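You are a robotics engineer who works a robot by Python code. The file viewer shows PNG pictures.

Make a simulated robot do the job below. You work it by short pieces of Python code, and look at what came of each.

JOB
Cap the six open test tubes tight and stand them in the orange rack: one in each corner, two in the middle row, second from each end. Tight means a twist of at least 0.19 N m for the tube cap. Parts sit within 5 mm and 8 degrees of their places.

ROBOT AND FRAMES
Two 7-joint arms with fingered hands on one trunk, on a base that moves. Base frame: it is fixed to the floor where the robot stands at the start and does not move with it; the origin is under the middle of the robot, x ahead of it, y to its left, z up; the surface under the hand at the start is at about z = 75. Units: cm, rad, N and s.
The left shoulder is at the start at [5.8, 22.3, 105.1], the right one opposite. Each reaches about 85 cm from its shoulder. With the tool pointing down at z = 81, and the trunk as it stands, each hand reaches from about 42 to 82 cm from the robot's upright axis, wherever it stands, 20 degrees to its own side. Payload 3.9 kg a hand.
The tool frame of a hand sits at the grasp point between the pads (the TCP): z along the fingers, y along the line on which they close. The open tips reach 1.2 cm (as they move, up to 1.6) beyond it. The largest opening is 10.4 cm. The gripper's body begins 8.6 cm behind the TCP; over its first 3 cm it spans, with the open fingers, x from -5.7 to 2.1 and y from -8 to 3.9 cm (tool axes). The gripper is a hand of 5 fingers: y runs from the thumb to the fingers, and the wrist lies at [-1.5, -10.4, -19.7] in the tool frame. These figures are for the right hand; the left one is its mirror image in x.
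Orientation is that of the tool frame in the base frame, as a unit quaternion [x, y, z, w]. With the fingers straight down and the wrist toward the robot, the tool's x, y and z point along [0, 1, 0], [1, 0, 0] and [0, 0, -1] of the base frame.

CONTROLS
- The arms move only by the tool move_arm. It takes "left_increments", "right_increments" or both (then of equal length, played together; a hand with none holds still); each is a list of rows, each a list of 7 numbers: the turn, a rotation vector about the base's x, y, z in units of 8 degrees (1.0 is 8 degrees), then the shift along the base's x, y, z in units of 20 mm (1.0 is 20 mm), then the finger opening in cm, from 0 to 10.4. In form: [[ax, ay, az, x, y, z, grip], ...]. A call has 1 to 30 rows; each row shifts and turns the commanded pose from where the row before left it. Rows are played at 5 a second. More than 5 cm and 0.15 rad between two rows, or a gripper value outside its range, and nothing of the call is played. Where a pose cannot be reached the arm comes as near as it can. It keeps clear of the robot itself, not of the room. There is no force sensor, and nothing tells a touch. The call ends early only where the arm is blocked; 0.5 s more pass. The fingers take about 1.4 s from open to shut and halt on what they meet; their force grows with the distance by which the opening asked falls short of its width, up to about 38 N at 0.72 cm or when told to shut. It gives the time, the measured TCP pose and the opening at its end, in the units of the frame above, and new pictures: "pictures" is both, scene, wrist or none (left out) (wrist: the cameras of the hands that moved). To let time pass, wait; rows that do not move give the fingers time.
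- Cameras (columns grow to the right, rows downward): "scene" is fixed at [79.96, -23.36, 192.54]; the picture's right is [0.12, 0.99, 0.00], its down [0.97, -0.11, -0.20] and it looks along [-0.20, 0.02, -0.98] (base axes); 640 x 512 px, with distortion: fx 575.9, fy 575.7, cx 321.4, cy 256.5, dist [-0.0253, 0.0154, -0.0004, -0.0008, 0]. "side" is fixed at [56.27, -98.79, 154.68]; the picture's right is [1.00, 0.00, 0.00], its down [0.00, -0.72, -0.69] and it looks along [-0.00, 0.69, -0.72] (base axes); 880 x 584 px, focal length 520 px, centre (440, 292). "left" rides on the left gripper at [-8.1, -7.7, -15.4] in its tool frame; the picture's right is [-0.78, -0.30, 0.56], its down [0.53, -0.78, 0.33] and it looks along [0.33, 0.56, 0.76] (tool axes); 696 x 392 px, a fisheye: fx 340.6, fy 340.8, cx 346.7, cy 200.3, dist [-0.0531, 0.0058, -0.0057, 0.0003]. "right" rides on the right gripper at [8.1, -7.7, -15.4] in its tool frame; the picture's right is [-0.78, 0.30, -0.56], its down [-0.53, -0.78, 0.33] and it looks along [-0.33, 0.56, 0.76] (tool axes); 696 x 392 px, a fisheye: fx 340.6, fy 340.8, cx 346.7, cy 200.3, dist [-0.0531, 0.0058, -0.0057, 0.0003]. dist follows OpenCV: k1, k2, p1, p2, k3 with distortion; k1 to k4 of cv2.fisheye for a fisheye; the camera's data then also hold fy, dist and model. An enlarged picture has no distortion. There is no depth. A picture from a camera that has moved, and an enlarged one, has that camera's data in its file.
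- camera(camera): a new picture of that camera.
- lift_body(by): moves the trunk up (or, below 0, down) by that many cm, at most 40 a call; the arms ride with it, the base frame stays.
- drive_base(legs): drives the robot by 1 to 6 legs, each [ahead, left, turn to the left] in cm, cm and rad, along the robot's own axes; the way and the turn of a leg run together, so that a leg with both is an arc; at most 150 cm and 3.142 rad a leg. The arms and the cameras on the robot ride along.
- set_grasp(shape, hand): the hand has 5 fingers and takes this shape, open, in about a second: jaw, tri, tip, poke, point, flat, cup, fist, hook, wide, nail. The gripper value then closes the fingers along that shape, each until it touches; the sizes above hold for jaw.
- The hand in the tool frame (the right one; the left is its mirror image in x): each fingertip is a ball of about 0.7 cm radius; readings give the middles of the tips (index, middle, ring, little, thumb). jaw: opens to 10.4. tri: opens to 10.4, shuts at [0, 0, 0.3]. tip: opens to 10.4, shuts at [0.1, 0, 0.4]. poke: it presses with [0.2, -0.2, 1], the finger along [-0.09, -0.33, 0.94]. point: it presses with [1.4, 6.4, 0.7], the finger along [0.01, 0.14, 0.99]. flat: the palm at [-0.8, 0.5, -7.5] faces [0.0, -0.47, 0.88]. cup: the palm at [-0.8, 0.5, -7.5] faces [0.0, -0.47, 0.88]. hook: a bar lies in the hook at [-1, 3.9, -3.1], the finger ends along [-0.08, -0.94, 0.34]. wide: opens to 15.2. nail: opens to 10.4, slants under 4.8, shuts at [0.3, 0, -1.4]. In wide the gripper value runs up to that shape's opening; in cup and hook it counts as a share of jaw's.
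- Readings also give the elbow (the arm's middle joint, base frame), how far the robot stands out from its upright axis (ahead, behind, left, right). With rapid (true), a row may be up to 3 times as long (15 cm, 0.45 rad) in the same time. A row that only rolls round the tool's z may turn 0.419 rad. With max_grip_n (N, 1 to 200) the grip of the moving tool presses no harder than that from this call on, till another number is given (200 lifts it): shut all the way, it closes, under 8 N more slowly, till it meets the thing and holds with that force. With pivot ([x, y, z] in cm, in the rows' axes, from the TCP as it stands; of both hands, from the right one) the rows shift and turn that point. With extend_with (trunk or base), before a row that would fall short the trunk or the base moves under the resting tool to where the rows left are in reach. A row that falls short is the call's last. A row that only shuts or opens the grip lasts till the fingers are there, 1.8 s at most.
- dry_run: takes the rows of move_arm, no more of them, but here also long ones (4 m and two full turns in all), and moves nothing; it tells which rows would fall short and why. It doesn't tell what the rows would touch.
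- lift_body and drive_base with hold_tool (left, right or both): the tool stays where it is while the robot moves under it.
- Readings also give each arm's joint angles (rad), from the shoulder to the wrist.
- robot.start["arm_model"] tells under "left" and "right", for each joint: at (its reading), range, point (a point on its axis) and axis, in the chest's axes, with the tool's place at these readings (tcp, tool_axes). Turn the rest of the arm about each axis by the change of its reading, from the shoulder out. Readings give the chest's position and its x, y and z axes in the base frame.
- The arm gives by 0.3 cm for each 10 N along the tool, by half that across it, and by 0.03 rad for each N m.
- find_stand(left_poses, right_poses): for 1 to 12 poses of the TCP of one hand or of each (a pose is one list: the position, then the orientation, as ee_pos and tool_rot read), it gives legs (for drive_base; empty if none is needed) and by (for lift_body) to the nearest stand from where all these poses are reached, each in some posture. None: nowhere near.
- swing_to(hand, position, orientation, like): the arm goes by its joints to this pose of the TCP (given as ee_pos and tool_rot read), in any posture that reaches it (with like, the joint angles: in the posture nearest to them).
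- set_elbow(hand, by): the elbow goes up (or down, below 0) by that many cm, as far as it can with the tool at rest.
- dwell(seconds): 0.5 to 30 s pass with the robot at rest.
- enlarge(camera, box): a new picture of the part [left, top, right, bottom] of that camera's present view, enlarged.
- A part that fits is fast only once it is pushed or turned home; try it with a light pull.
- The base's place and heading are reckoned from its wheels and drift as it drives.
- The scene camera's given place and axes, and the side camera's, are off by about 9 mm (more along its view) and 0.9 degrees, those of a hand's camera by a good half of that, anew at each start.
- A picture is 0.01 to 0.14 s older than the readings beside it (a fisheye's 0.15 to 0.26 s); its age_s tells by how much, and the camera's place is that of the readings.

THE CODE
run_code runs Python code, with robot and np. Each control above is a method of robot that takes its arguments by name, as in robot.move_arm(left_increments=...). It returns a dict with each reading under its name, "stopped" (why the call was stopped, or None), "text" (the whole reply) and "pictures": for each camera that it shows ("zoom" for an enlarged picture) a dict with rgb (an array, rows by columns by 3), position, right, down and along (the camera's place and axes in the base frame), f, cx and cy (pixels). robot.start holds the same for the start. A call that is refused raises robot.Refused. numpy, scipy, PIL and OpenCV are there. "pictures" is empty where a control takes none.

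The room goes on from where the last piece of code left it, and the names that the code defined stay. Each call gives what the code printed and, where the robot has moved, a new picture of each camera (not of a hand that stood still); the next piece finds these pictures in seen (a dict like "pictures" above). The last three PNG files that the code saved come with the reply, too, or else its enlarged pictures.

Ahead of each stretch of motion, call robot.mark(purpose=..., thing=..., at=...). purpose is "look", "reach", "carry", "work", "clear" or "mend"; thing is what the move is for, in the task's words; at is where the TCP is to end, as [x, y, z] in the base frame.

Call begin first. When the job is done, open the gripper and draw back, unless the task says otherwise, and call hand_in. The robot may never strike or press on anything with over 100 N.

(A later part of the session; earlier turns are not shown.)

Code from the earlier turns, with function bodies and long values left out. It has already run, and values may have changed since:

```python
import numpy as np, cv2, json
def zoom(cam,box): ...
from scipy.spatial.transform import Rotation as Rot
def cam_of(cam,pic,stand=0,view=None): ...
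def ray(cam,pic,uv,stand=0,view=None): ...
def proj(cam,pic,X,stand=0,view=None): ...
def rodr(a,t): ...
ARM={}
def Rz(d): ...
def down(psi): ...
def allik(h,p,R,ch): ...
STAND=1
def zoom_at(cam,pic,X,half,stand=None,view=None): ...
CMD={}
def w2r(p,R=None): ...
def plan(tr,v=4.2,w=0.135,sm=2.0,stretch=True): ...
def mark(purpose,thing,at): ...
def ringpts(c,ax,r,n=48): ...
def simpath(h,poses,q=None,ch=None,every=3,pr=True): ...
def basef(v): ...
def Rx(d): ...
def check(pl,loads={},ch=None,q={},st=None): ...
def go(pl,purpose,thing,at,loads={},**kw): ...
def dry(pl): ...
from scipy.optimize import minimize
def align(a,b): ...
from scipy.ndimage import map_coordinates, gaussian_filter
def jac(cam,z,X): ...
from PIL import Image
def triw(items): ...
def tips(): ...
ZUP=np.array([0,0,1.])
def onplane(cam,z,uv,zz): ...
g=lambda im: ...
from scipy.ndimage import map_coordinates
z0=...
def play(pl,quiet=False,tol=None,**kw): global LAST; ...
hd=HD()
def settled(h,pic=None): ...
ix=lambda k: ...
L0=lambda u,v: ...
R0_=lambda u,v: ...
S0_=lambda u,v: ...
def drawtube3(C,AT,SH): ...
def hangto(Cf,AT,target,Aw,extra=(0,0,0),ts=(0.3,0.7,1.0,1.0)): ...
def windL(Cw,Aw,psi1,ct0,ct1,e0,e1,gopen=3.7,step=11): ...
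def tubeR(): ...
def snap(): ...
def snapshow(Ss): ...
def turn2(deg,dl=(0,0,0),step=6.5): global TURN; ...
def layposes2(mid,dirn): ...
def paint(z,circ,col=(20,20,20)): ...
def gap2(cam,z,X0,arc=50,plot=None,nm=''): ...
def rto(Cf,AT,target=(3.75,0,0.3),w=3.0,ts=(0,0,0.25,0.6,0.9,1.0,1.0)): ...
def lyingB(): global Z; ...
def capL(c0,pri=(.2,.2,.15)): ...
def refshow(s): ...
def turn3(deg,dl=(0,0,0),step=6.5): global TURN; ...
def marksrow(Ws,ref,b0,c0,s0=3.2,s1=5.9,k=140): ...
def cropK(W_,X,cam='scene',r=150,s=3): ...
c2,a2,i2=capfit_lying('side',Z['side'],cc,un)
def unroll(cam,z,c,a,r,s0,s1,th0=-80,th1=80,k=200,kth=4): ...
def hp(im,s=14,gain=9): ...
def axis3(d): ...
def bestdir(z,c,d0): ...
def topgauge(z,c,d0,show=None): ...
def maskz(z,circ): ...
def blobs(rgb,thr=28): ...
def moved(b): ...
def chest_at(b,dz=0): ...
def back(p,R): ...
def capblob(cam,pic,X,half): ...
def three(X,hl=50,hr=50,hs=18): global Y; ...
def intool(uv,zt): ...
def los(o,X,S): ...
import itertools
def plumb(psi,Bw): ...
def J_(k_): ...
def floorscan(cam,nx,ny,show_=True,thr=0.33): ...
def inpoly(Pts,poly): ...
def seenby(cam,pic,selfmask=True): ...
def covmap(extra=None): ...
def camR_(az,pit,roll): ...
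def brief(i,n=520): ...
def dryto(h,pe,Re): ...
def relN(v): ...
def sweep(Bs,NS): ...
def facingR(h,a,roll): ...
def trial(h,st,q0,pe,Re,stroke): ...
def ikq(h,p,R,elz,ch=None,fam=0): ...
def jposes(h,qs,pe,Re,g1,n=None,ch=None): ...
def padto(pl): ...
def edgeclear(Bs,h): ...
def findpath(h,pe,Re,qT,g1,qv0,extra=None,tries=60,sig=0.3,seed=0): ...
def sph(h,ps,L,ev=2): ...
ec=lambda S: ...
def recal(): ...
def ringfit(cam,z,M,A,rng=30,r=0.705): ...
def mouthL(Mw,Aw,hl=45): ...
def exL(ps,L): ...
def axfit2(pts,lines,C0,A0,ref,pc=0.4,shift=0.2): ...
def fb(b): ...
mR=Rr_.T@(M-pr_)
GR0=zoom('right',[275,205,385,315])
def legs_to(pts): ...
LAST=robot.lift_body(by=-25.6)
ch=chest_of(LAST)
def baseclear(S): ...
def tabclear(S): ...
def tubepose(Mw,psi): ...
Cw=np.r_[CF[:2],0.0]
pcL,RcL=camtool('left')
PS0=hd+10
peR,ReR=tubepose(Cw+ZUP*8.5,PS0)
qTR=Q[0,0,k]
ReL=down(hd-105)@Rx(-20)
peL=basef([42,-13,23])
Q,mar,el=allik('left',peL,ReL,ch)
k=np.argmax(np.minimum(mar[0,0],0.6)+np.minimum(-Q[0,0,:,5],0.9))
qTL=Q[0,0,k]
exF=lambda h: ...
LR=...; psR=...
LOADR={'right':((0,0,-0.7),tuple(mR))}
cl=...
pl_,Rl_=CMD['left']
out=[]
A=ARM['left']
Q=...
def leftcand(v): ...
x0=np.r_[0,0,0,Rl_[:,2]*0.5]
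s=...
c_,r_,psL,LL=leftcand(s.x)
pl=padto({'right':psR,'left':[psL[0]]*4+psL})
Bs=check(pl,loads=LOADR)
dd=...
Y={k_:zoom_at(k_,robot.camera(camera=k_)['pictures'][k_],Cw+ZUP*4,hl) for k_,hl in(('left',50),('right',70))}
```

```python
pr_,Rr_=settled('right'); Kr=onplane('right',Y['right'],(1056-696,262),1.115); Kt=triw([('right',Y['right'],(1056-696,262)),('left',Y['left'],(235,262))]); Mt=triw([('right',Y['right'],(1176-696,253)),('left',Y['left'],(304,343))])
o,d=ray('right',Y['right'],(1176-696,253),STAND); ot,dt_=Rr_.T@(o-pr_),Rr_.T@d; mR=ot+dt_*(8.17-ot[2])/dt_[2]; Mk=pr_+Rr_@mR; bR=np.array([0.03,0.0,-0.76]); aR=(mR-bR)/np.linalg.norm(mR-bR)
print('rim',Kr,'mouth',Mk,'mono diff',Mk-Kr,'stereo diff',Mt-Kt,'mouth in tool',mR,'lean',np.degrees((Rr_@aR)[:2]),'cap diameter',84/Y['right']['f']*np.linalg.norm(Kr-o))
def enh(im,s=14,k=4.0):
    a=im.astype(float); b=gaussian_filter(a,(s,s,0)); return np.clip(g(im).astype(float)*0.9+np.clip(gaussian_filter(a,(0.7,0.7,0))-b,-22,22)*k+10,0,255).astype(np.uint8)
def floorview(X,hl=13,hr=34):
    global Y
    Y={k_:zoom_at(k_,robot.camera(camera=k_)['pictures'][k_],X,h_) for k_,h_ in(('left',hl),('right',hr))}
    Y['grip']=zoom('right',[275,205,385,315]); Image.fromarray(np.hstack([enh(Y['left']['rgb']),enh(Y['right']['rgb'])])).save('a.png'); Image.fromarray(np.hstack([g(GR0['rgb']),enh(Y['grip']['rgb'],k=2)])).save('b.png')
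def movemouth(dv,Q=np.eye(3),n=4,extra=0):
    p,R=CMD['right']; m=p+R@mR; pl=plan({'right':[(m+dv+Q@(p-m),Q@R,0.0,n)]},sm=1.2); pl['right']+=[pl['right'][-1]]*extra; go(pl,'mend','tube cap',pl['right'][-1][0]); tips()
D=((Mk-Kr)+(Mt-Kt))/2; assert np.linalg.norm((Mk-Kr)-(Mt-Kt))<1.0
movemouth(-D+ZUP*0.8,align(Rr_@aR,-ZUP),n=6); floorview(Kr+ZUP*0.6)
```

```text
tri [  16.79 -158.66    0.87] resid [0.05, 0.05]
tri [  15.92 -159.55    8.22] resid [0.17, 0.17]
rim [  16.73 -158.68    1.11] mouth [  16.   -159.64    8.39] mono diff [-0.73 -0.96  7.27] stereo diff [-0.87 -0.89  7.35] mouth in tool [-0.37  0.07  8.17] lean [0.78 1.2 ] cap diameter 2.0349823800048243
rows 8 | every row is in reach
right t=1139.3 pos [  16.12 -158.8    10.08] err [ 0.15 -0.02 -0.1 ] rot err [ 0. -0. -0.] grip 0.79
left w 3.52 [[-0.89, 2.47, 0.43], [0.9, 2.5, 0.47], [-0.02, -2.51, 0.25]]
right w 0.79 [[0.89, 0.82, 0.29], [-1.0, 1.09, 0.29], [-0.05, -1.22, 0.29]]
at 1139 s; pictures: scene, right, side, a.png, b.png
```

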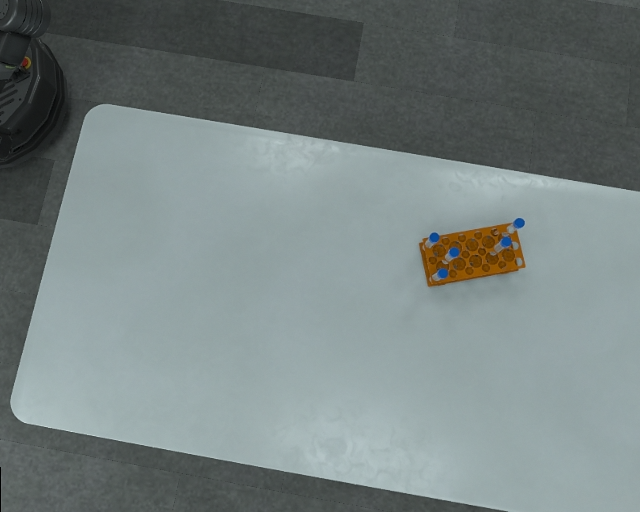

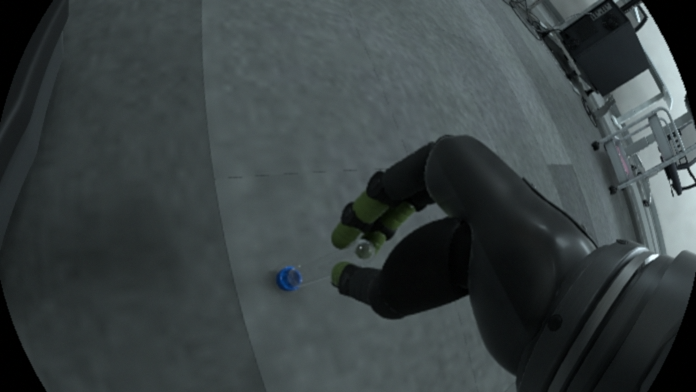

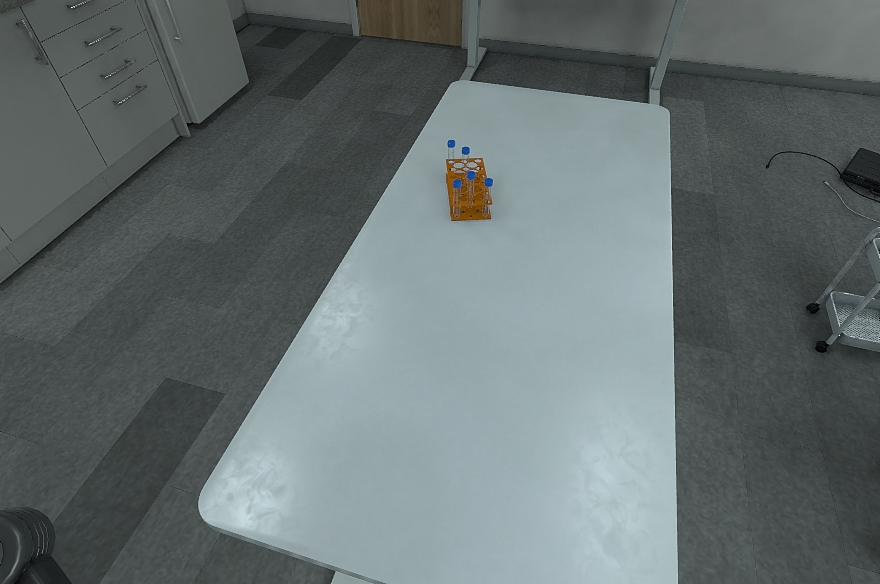

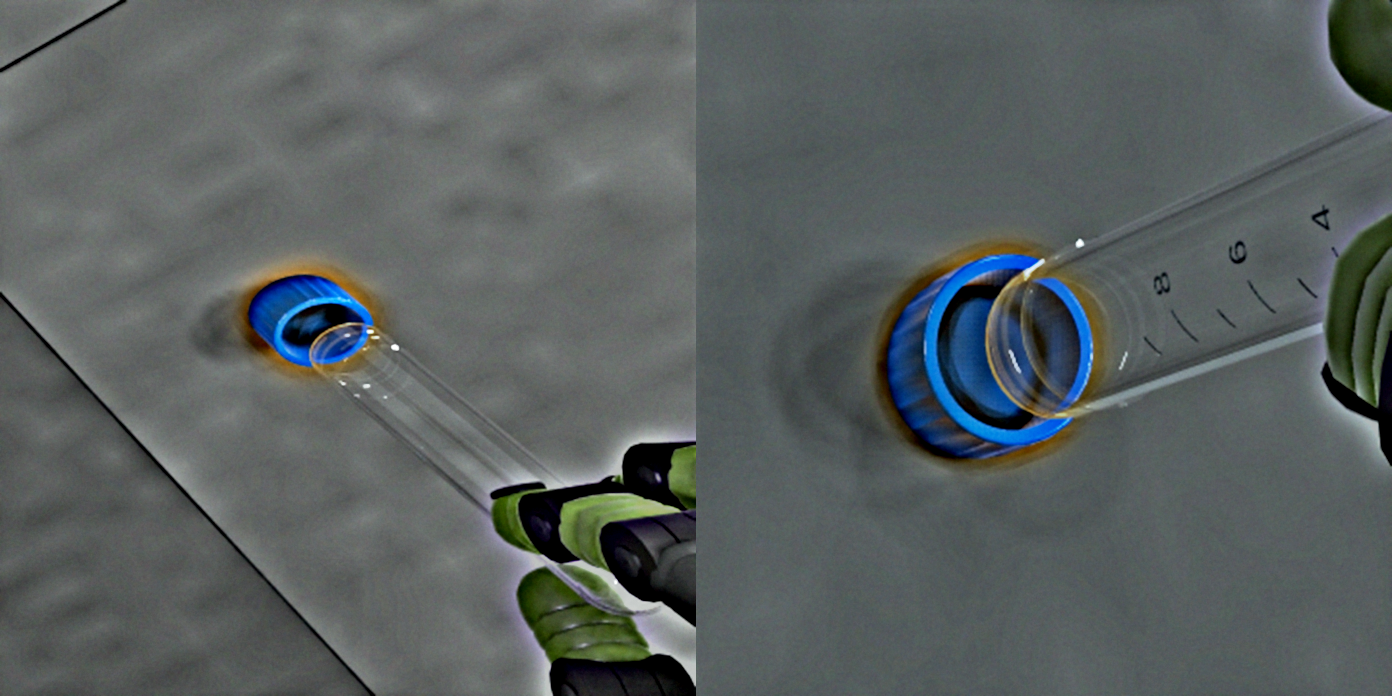

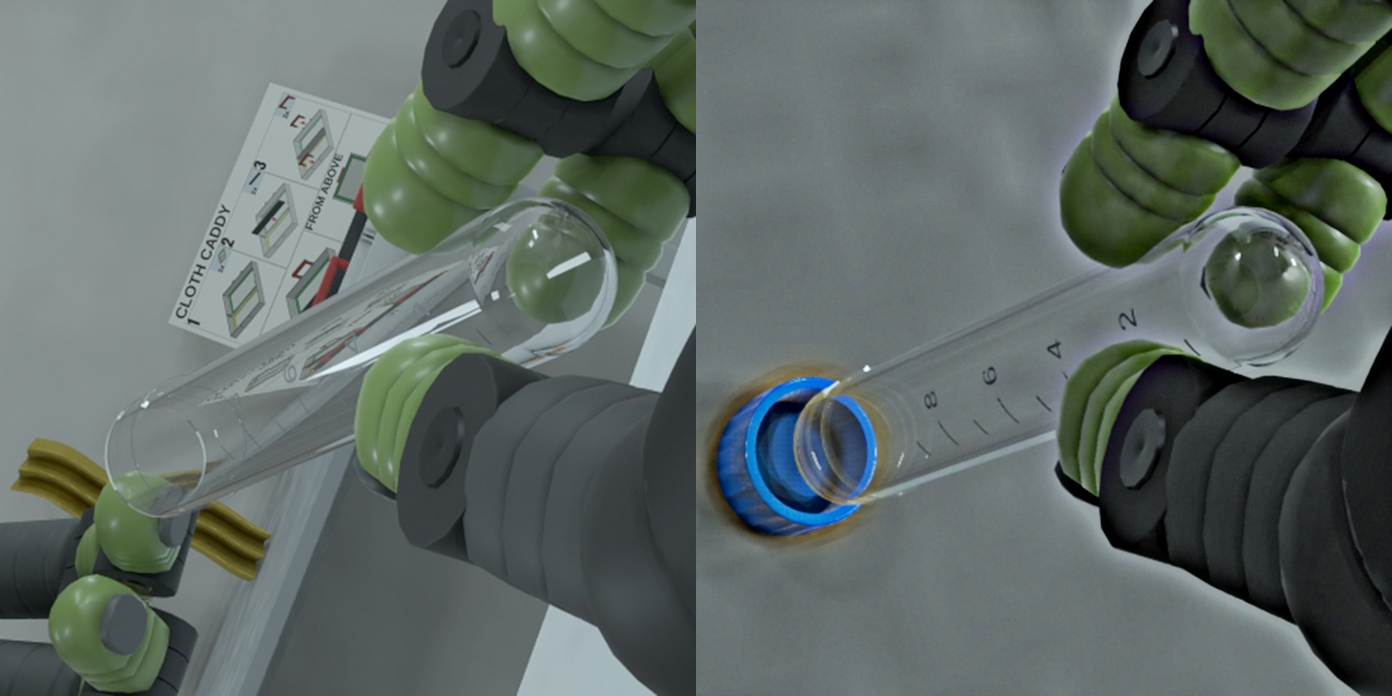

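```python
def diff2(kL,mL,kR,mR_):
    X=onplane('right',Y['right'],np.array(kR)-[696,0],1.115); Jl=jac('left',Y['left'],X); Jr=jac('right',Y['right'],X); J=np.vstack([Jl,Jr]); b=np.r_[np.array(mL)-kL,np.array(mR_)-kR]
    D=np.linalg.lstsq(J,b,rcond=None)[0]; print('rim',X,'mouth-rim',D,'resid',(J@D-b).round(1),'px per cm up',Jl@ZUP,Jr@ZUP); return D,X
D,Kr=diff2((323.5,332),(343,348.5),(1008.5,350),(1049.5,345))
pr_,Rr_=settled('right')
def rayT(z,uv,zt): o,d=ray('right',z,uv,STAND); ot,dt_=Rr_.T@(o-pr_),Rr_.T@d; return ot+dt_*(zt-ot[2])/dt_[2]
mR=rayT(Y['right'],(1049.5-696,345),8.17); bR=rayT(Y['grip'],(1250-696,286),-0.76); aR=(mR-bR)/np.linalg.norm(mR-bR); lean=Rr_@aR; print(mR,bR,np.degrees(lean[:2]))
uv=proj('left',Y['left'],np.array([Kr+D,Kr+D-lean*6]),STAND); print('predicted tube slope in left picture',(uv[1]-uv[0])[1]/(uv[1]-uv[0])[0],'seen about',(497-348.5)/(521-343))
def enh(im,s=14,k=3.5):
    a=im.astype(float); Lm=a[...,:2].mean(-1); hp_=np.clip(gaussian_filter(Lm,0.7)-gaussian_filter(Lm,s*0.4),-14,14)[...,None]; return np.clip(g(im).astype(float)+hp_*k,0,255).astype(np.uint8)
def floorview(X,hl=13,hr=22):
    global Y
    Y={k_:zoom_at(k_,robot.camera(camera=k_)['pictures'][k_],X,h_) for k_,h_ in(('left',hl),('right',hr))}; Y['grip']=zoom('right',[275,205,385,315])
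    Image.fromarray(np.hstack([enh(Y['left']['rgb']),enh(Y['right']['rgb'])])).save('a.png'); Image.fromarray(np.hstack([g(GR0['rgb']),enh(Y['grip']['rgb'],k=2)])).save('b.png')
assert np.linalg.norm(D[:2])<0.4 and 0.4<D[2]<1.2
movemouth(-D+ZUP*0.17,align(lean,-ZUP),n=3); floorview(Kr)
```

```text
rim [  16.42 -158.56    1.11] mouth-rim [ 0.09 -0.11  0.7 ] resid [ 4.9 -1.  -2.7 -0.3] px per cm up [24.4  22.08] [ 37.27 -16.16]
[-0.29 -0.07  8.17] [-0.23  0.09 -0.76] [-2.36  0.92]
predicted tube slope in left picture 0.8008524627129404 seen about 0.8342696629213483
rows 5 | every row is in reach
right t=1140.7 pos [  15.76 -158.64    9.49] err [ 0.21 -0.1  -0.15] rot err [-0.  0. -0.] grip 0.79
left w 3.52 [[-0.89, 2.47, 0.43], [0.9, 2.5, 0.47], [-0.02, -2.51, 0.25]]
right w 0.79 [[0.89, 0.82, 0.29], [-1.0, 1.09, 0.29], [-0.05, -1.22, 0.29]]
at 1141 s; pictures: scene, right, side, a.png, b.png
```

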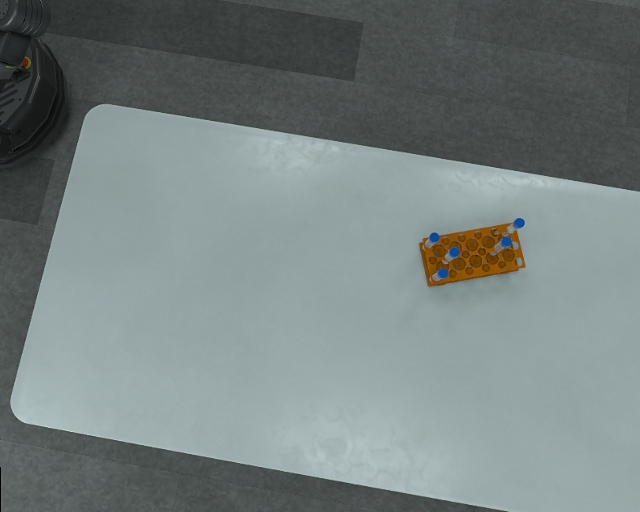

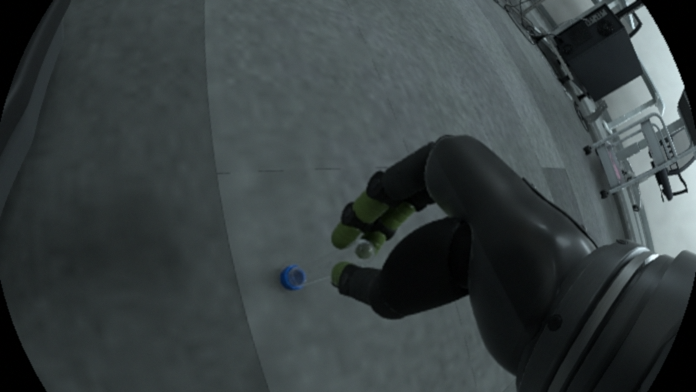

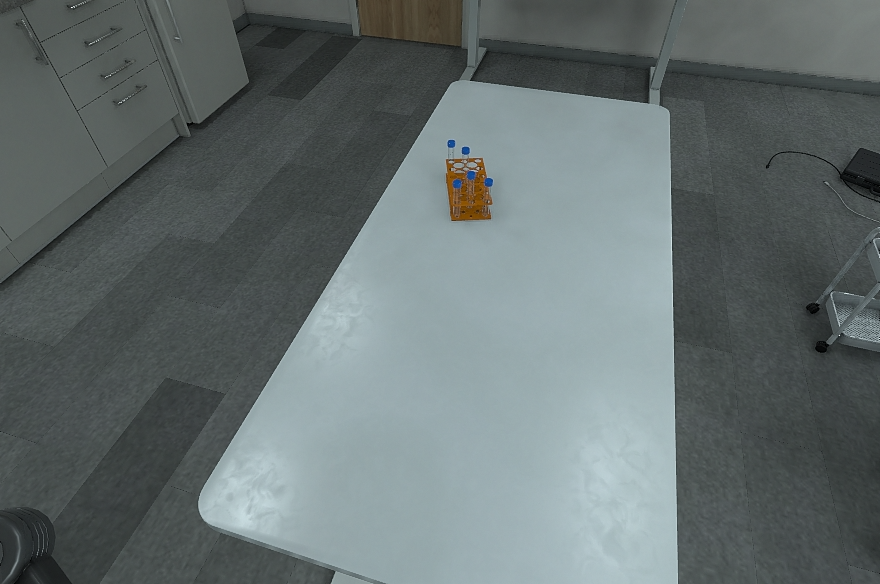

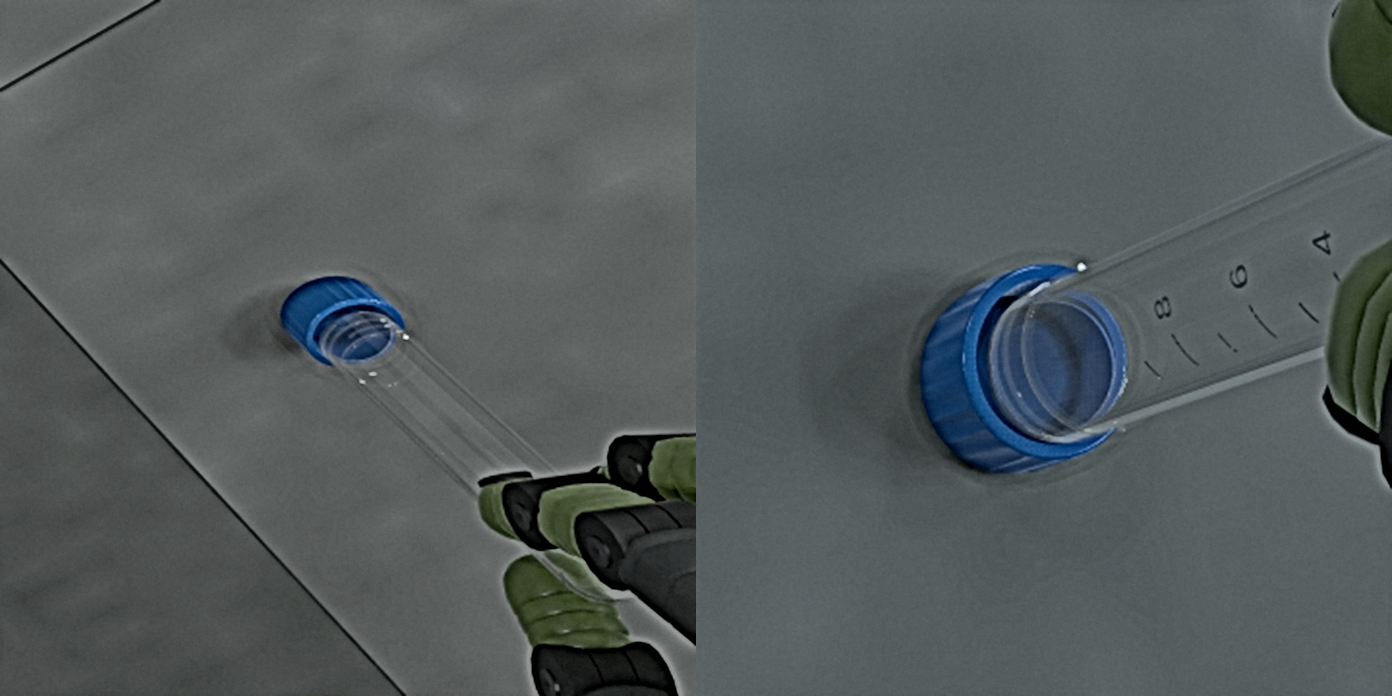

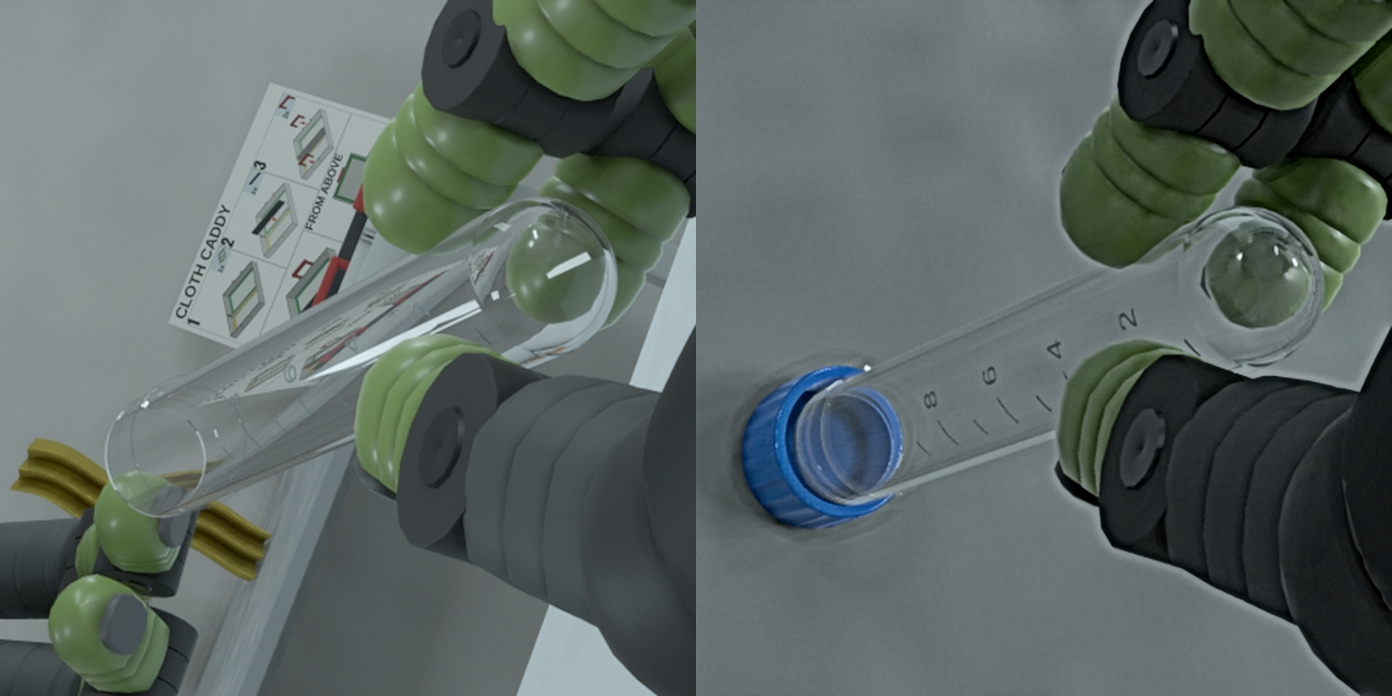

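```python
D,Kr=diff2((355.5,333.5),(353.5,336.3),(1047,361.5),(1051.5,369)); assert np.linalg.norm(D[:2])<0.25
p,R=CMD['right']; q=p-D*[1,1,0]; zt=np.clip(D[2],0.05,0.2)+0.3
mark('mend','tube cap',q-ZUP*zt); play({'right':[(p,R,0.0),(q,R,0.0),(q,R,0.0),(q-ZUP*zt*0.35,R,0.0),(q-ZUP*zt*0.7,R,0.0),(q-ZUP*zt,R,0.0)]}); tips(); floorview(Kr)
```

```text
rim [  16.32 -158.67    1.11] mouth-rim [-0.02 -0.07  0.01] resid [ 4.2 -0.5 -2.3 -0.4] px per cm up [24.4  22.14] [ 42.67 -16.82]
right t=1141.8 pos [  15.71 -158.58    9.38] err [ 0.14 -0.11  0.09] rot err [-0.01  0.   -0.  ] grip 0.80
left w 3.52 [[-0.89, 2.47, 0.43], [0.9, 2.5, 0.47], [-0.02, -2.51, 0.25]]
right w 0.80 [[0.89, 0.82, 0.29], [-0.93, 1.14, 0.29], [-0.05, -1.22, 0.29]]
at 1142 s; pictures: scene, side, a.png, b.png
```

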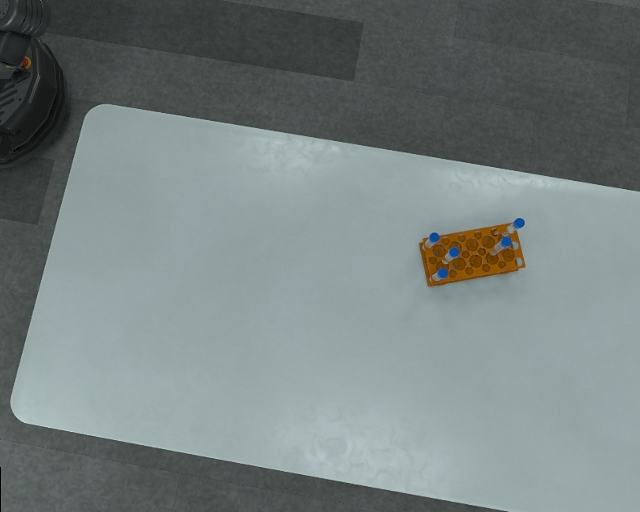

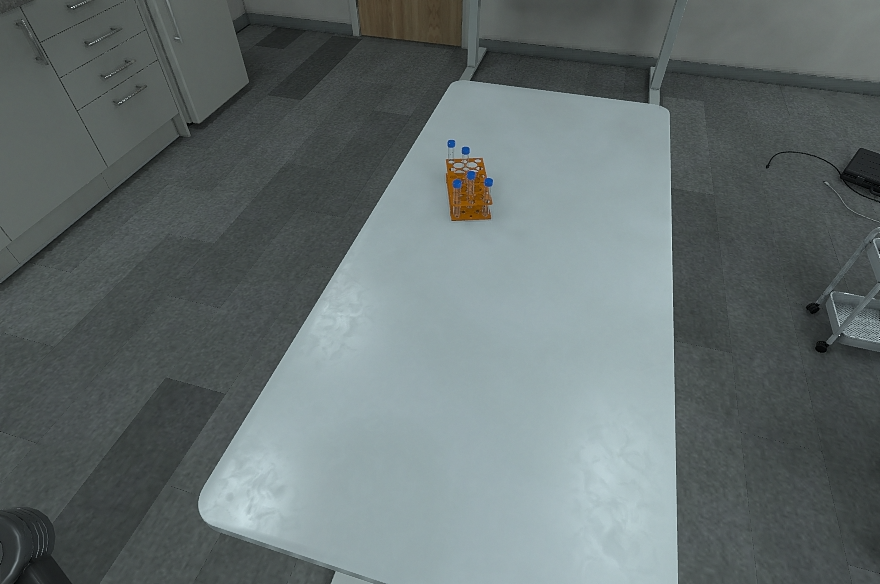

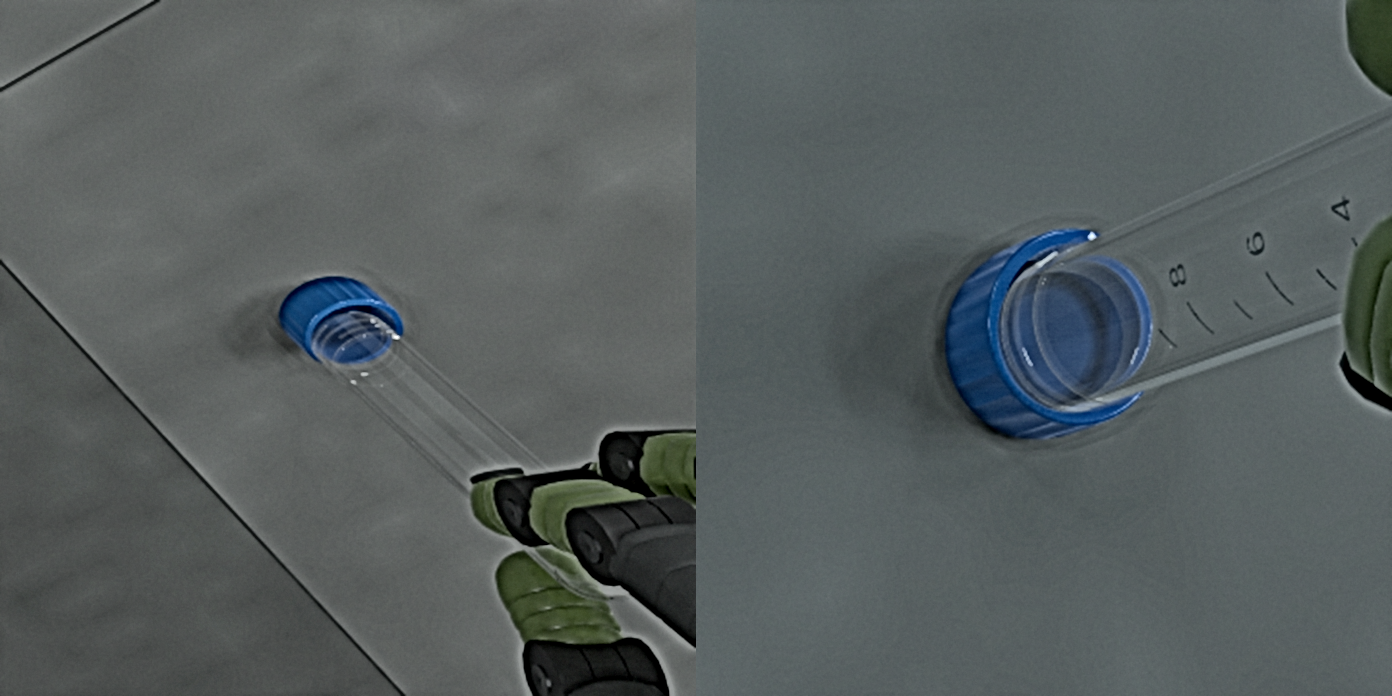

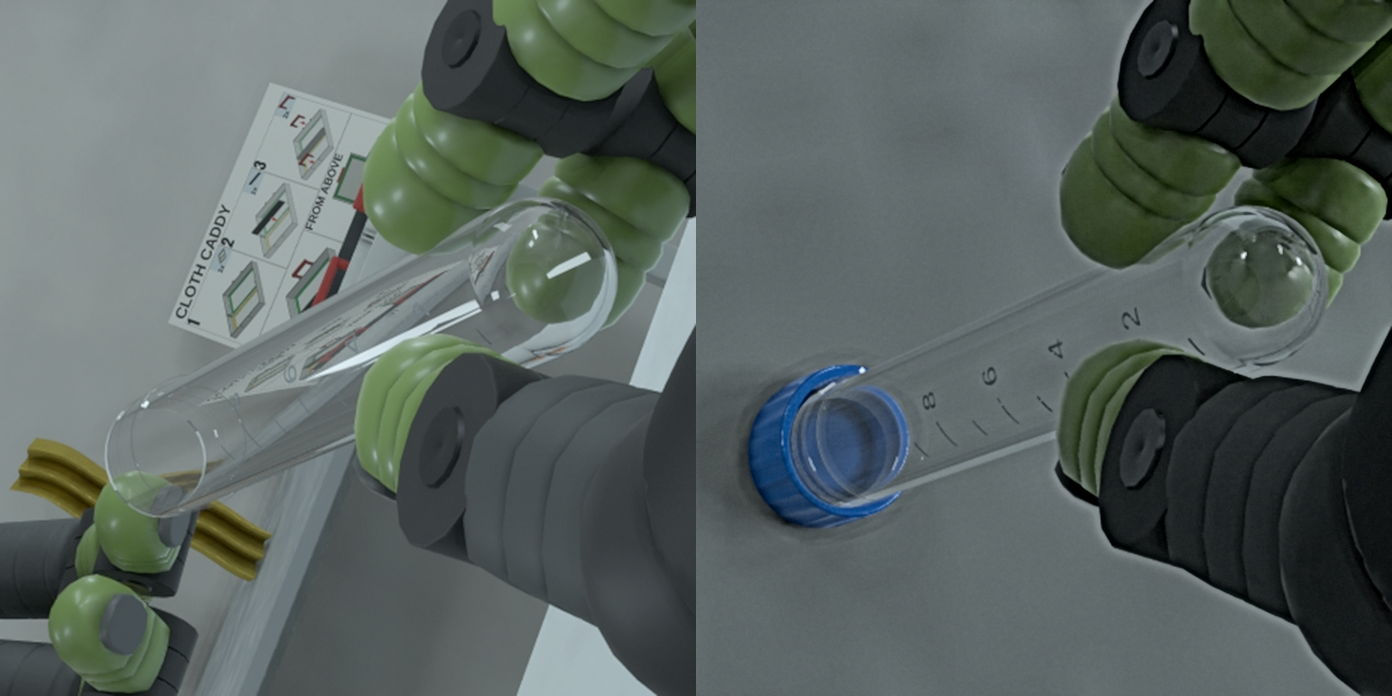

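```python
def latoff(show=True):
    global Y,pr_,Rr_,Kr
    pr_,Rr_=settled('right'); Mw=pr_+Rr_@mR; rows=[];rhs=[];ims=[];tl=[];tb=[]; Y={}
    for k_,h_ in(('left',13),('right',22)):
        z=zoom_at(k_,robot.camera(camera=k_)['pictures'][k_],Kr,h_); Y[k_]=z; a=z['rgb'].astype(float); sat=gaussian_filter((a[...,2]-a[...,0])/(a[...,2]+5),0.7)
        J=jac(k_,z,Kr); up=J@ZUP; up/=np.linalg.norm(up); n=np.array([-up[1],up[0]]); m=(sat>0.42).astype(np.uint8); nn,lab,st,ce=cv2.connectedComponentsWithStats(m); yy,xx=np.nonzero(lab==1+np.argmax(st[1:,4])); v=xx*n[0]+yy*n[1]; lo,hi=np.percentile(v,[0.15,99.85]); cm=(lo+hi)/2
        al=xx*up[0]+yy*up[1]; base=np.array([xx[al.argmin()],yy[al.argmin()]])@up; sc=np.linalg.norm(n@J); upc=np.linalg.norm(J@ZUP); c0=n*cm+up*(base+0.98*np.sqrt(max(sc**2-upc**2,0))+1.115*upc)
        G=gaussian_filter(a[...,:2].mean(-1),0.8); gy,gx=np.gradient(G); Gn=np.minimum(np.abs(gx*n[0]+gy*n[1]),2.5)*(cv2.dilate((sat>0.3).astype(np.uint8),np.ones((5,5)))==0)
        ts=np.arange(1.4,5.6,0.03); Xs=Kr+ZUP*ts[:,None]; U_=proj(k_,z,Xs,STAND); U_=U_-proj(k_,z,Kr,STAND)[0]+c0; oc=cam_of(k_,z,STAND,None)[0]; hw=0.755*sc*np.linalg.norm(Kr-oc)/np.linalg.norm(Xs-oc,axis=1)
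        def sco(a0,b0,w): 
            o_=[map_coordinates(Gn,(U_+n*(a0+b0*ts+sg*hw*w)[:,None])[:,::-1].T,order=1,cval=0).mean() for sg in(1,-1)]; return np.sqrt(o_[0]+.01)+np.sqrt(o_[1]+.01)
        _,a0,b0,w=max((sco(x,y,w),x,y,w) for x in np.arange(-0.3,0.3,0.01)*sc for y in np.arange(-0.06,0.06,0.004)*sc for w in(0.98,1.0,1.02,1.04))
        rows.append((n@J)[:2]); rhs.append(a0); tb.append(b0); im=enh(z['rgb']); print(k_,'offset px %.1f (%.0f px/cm) slope %.1f deg width %.2f cap width %.2f'%(a0,sc,np.degrees(b0/sc),w,(hi-lo)/sc),'rim px',c0.round(1))
        for sg in(1,-1):
            for q in (U_+n*(a0+b0*ts+sg*hw*w)[:,None])[::8]: cv2.circle(im,tuple(np.round(q).astype(int)),1,(255,0,0),-1)
        for q in proj(k_,z,ringpts(Kr,ZUP,0.98,40),STAND)-proj(k_,z,Kr,STAND)[0]+c0: cv2.circle(im,tuple(np.round(q).astype(int)),0,(255,255,0),-1)
        u,v=c0.astype(int); h2={'left':120,'right':232}[k_]; u+=int(up[0]*h2*0.4); v+=int(up[1]*h2*0.4); ims.append(cv2.resize(cv2.copyMakeBorder(im,240,240,240,240,cv2.BORDER_CONSTANT)[v+240-h2:v+240+h2,u+240-h2:u+240+h2],(696,696),interpolation=cv2.INTER_CUBIC))
    D=np.linalg.solve(np.array(rows),rhs); T_=np.linalg.solve(np.array(rows),tb); print('axis-cap',D.round(3),'lean',np.degrees(T_).round(1),'mouth z by kinematics %.2f'%Mw[2]); return D,T_,np.hstack(ims)
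D0,T0_,i0=latoff(); p,R=CMD['right']; mark('mend','tube cap',p+ZUP*0.33); play({'right':[(p,R,0.0),(p+ZUP*0.2,R,0.0),(p+ZUP*0.36,R,0.0)]}); tips(); D1,T1_,i1=latoff()
Image.fromarray(i0).save('a.png'); Image.fromarray(i1).save('b.png')
```

```text
left offset px 9.7 (46 px/cm) slope -0.2 deg width 1.02 cap width 1.97 rim px [348.3 329. ]
right offset px 5.1 (102 px/cm) slope -0.2 deg width 1.00 cap width 1.92 rim px [384.4 324.4]
axis-cap [-0.22 -0.02] lean [0.3 0.2] mouth z by kinematics 1.07
right t=1142.4 pos [  15.75 -158.6     9.47] err [ 0.18 -0.13 -0.18] rot err [-0.  0. -0.] grip 0.80
left w 3.52 [[-0.89, 2.47, 0.43], [0.9, 2.5, 0.47], [-0.02, -2.51, 0.25]]
right w 0.80 [[0.89, 0.82, 0.29], [-0.86, 1.09, 0.44], [-0.05, -1.22, 0.29]]
left offset px 9.2 (46 px/cm) slope -0.7 deg width 1.00 cap width 1.97 rim px [349.4 328.6]
right offset px 6.1 (101 px/cm) slope -0.2 deg width 1.00 cap width 1.94 rim px [380.7 325. ]
axis-cap [-0.21 -0.03] lean [0.7 0.1] mouth z by kinematics 1.23
at 1142 s; pictures: scene, side, a.png, b.png
```

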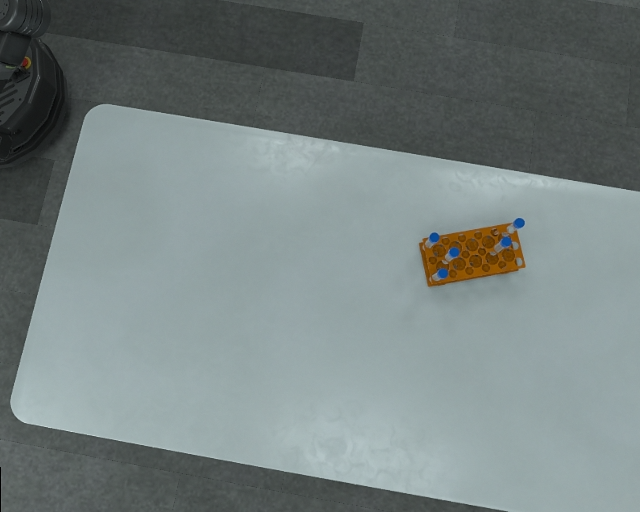

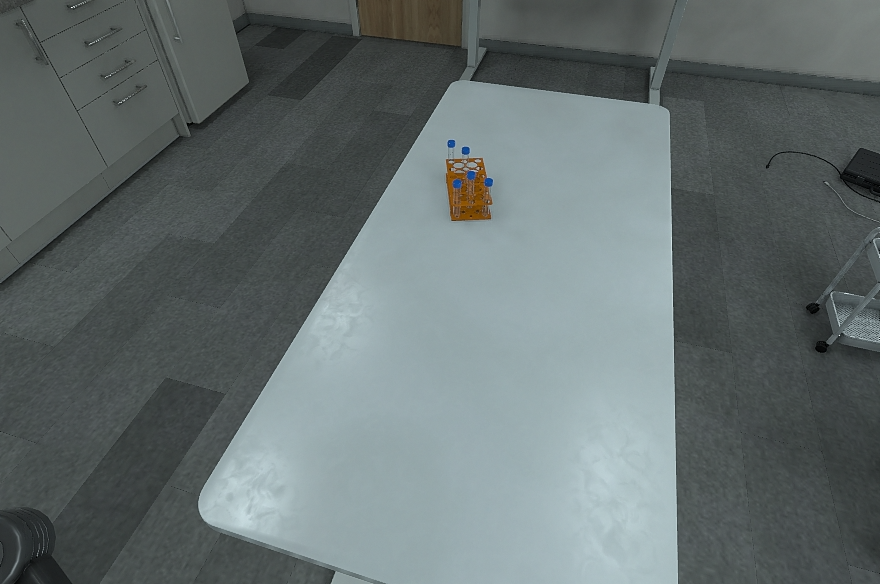

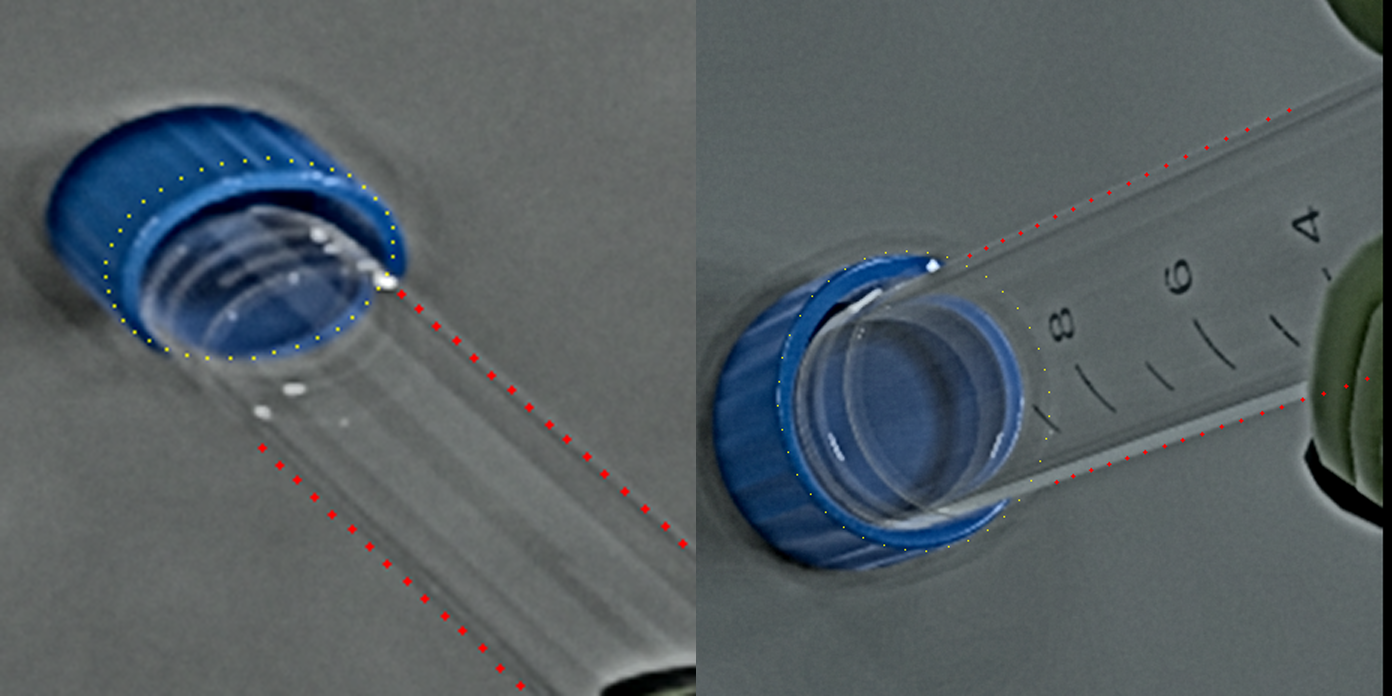

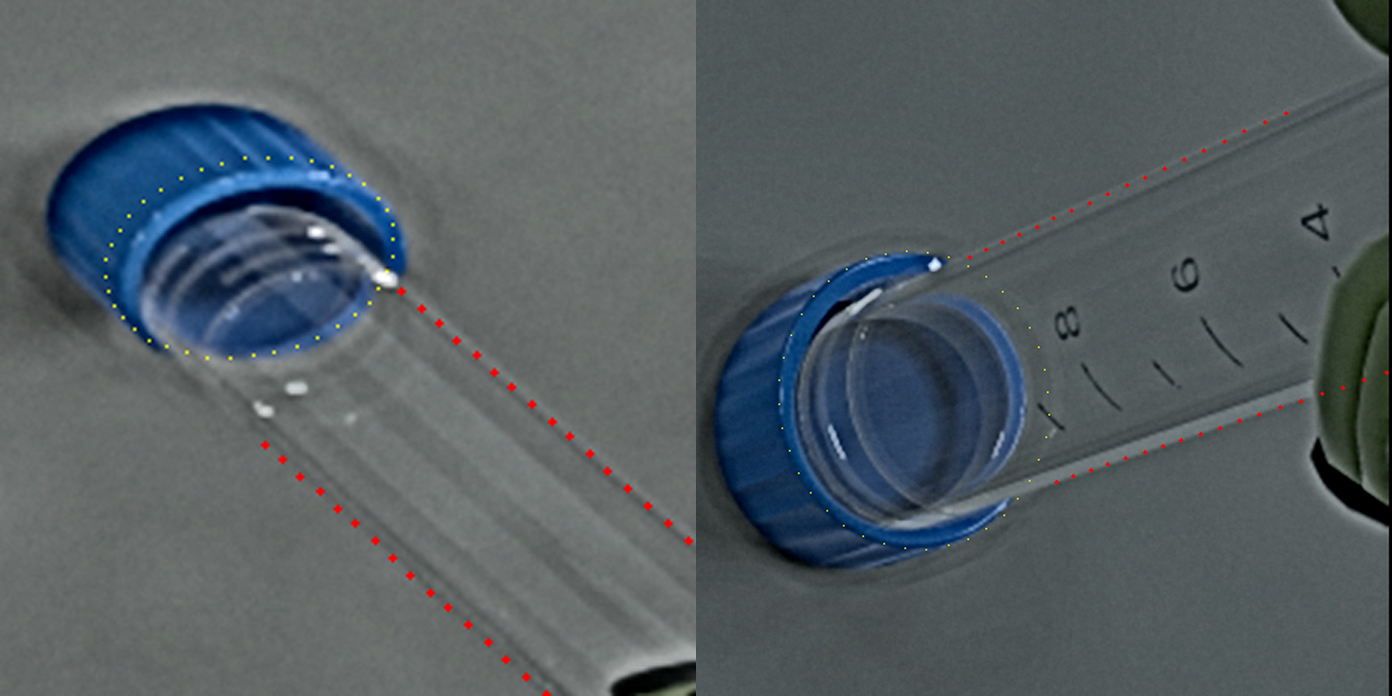

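```python
p,R=CMD['right']; q=p+ZUP*0.2; q2=q-np.r_[D1,0]; mark('mend','tube cap',q2); play({'right':[(p,R,0.0),(q,R,0.0),((q+q2)/2,R,0.0),(q2,R,0.0),(q2,R,0.0)]}); D1,T1_,i1=latoff()
for it in range(2):
    if np.linalg.norm(D1)<0.045: break
    p,R=CMD['right']; q2=p-np.r_[D1,0]*0.9; play({'right':[(p,R,0.0),(q2,R,0.0),(q2,R,0.0)]}); D1,T1_,i1=latoff()
Image.fromarray(i1).save('a.png'); assert np.linalg.norm(D1)<0.06
p,R=CMD['right']; z0=settled('right')[0][2]; q=p-np.r_[D1,0]*0.5; play({'right':[(p,R,0.0)]+[(q-ZUP*t,R,0.0) for t in(0.1,0.22,0.35,0.48)]}); tips(); D2,T2_,i2=latoff(); print('sank',z0-settled('right')[0][2]); Image.fromarray(i2).save('b.png')
```

```text
right t=1143.4 pos [  15.87 -158.68    9.68] err [ 0.09 -0.24 -0.17] rot err [-0.  0. -0.] grip 0.81
left offset px 5.1 (46 px/cm) slope -1.1 deg width 1.00 cap width 1.97 rim px [349.1 329.1]
right offset px 7.0 (100 px/cm) slope -0.9 deg width 0.98 cap width 1.94 rim px [387.8 337.3]
axis-cap [-0.12 -0.05] lean [1.3 0.7] mouth z by kinematics 1.58
right t=1143.9 pos [  15.99 -158.47    9.64] err [ 0.1  -0.08 -0.21] rot err [-0.  0. -0.] grip 0.83
left offset px 0.0 (46 px/cm) slope -1.1 deg width 1.00 cap width 1.97 rim px [349.1 329. ]
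right offset px 5.1 (101 px/cm) slope -1.1 deg width 0.98 cap width 1.93 rim px [396.3 322.7]
axis-cap [-0.01 -0.05] lean [1.4 0.9] mouth z by kinematics 1.50
right t=1144.5 pos [  16.02 -158.4     9.7 ] err [ 0.12 -0.05 -0.15] rot err [-0.  0. -0.] grip 0.83
left offset px -0.9 (46 px/cm) slope -1.1 deg width 1.00 cap width 1.97 rim px [349.2 328.9]
right offset px -6.1 (102 px/cm) slope -1.6 deg width 0.98 cap width 1.93 rim px [376.5 310.2]
axis-cap [0.03 0.06] lean [1.4 1.4] mouth z by kinematics 1.46
Traceback (most recent call last):
  File "code816", line 5, in <module>
    Image.fromarray(i1).save('a.png'); assert np.linalg.norm(D1)<0.06
                                              ^^^^^^^^^^^^^^^^^^^^^^^
AssertionError
at 1145 s; pictures: scene, right, side, a.png
```

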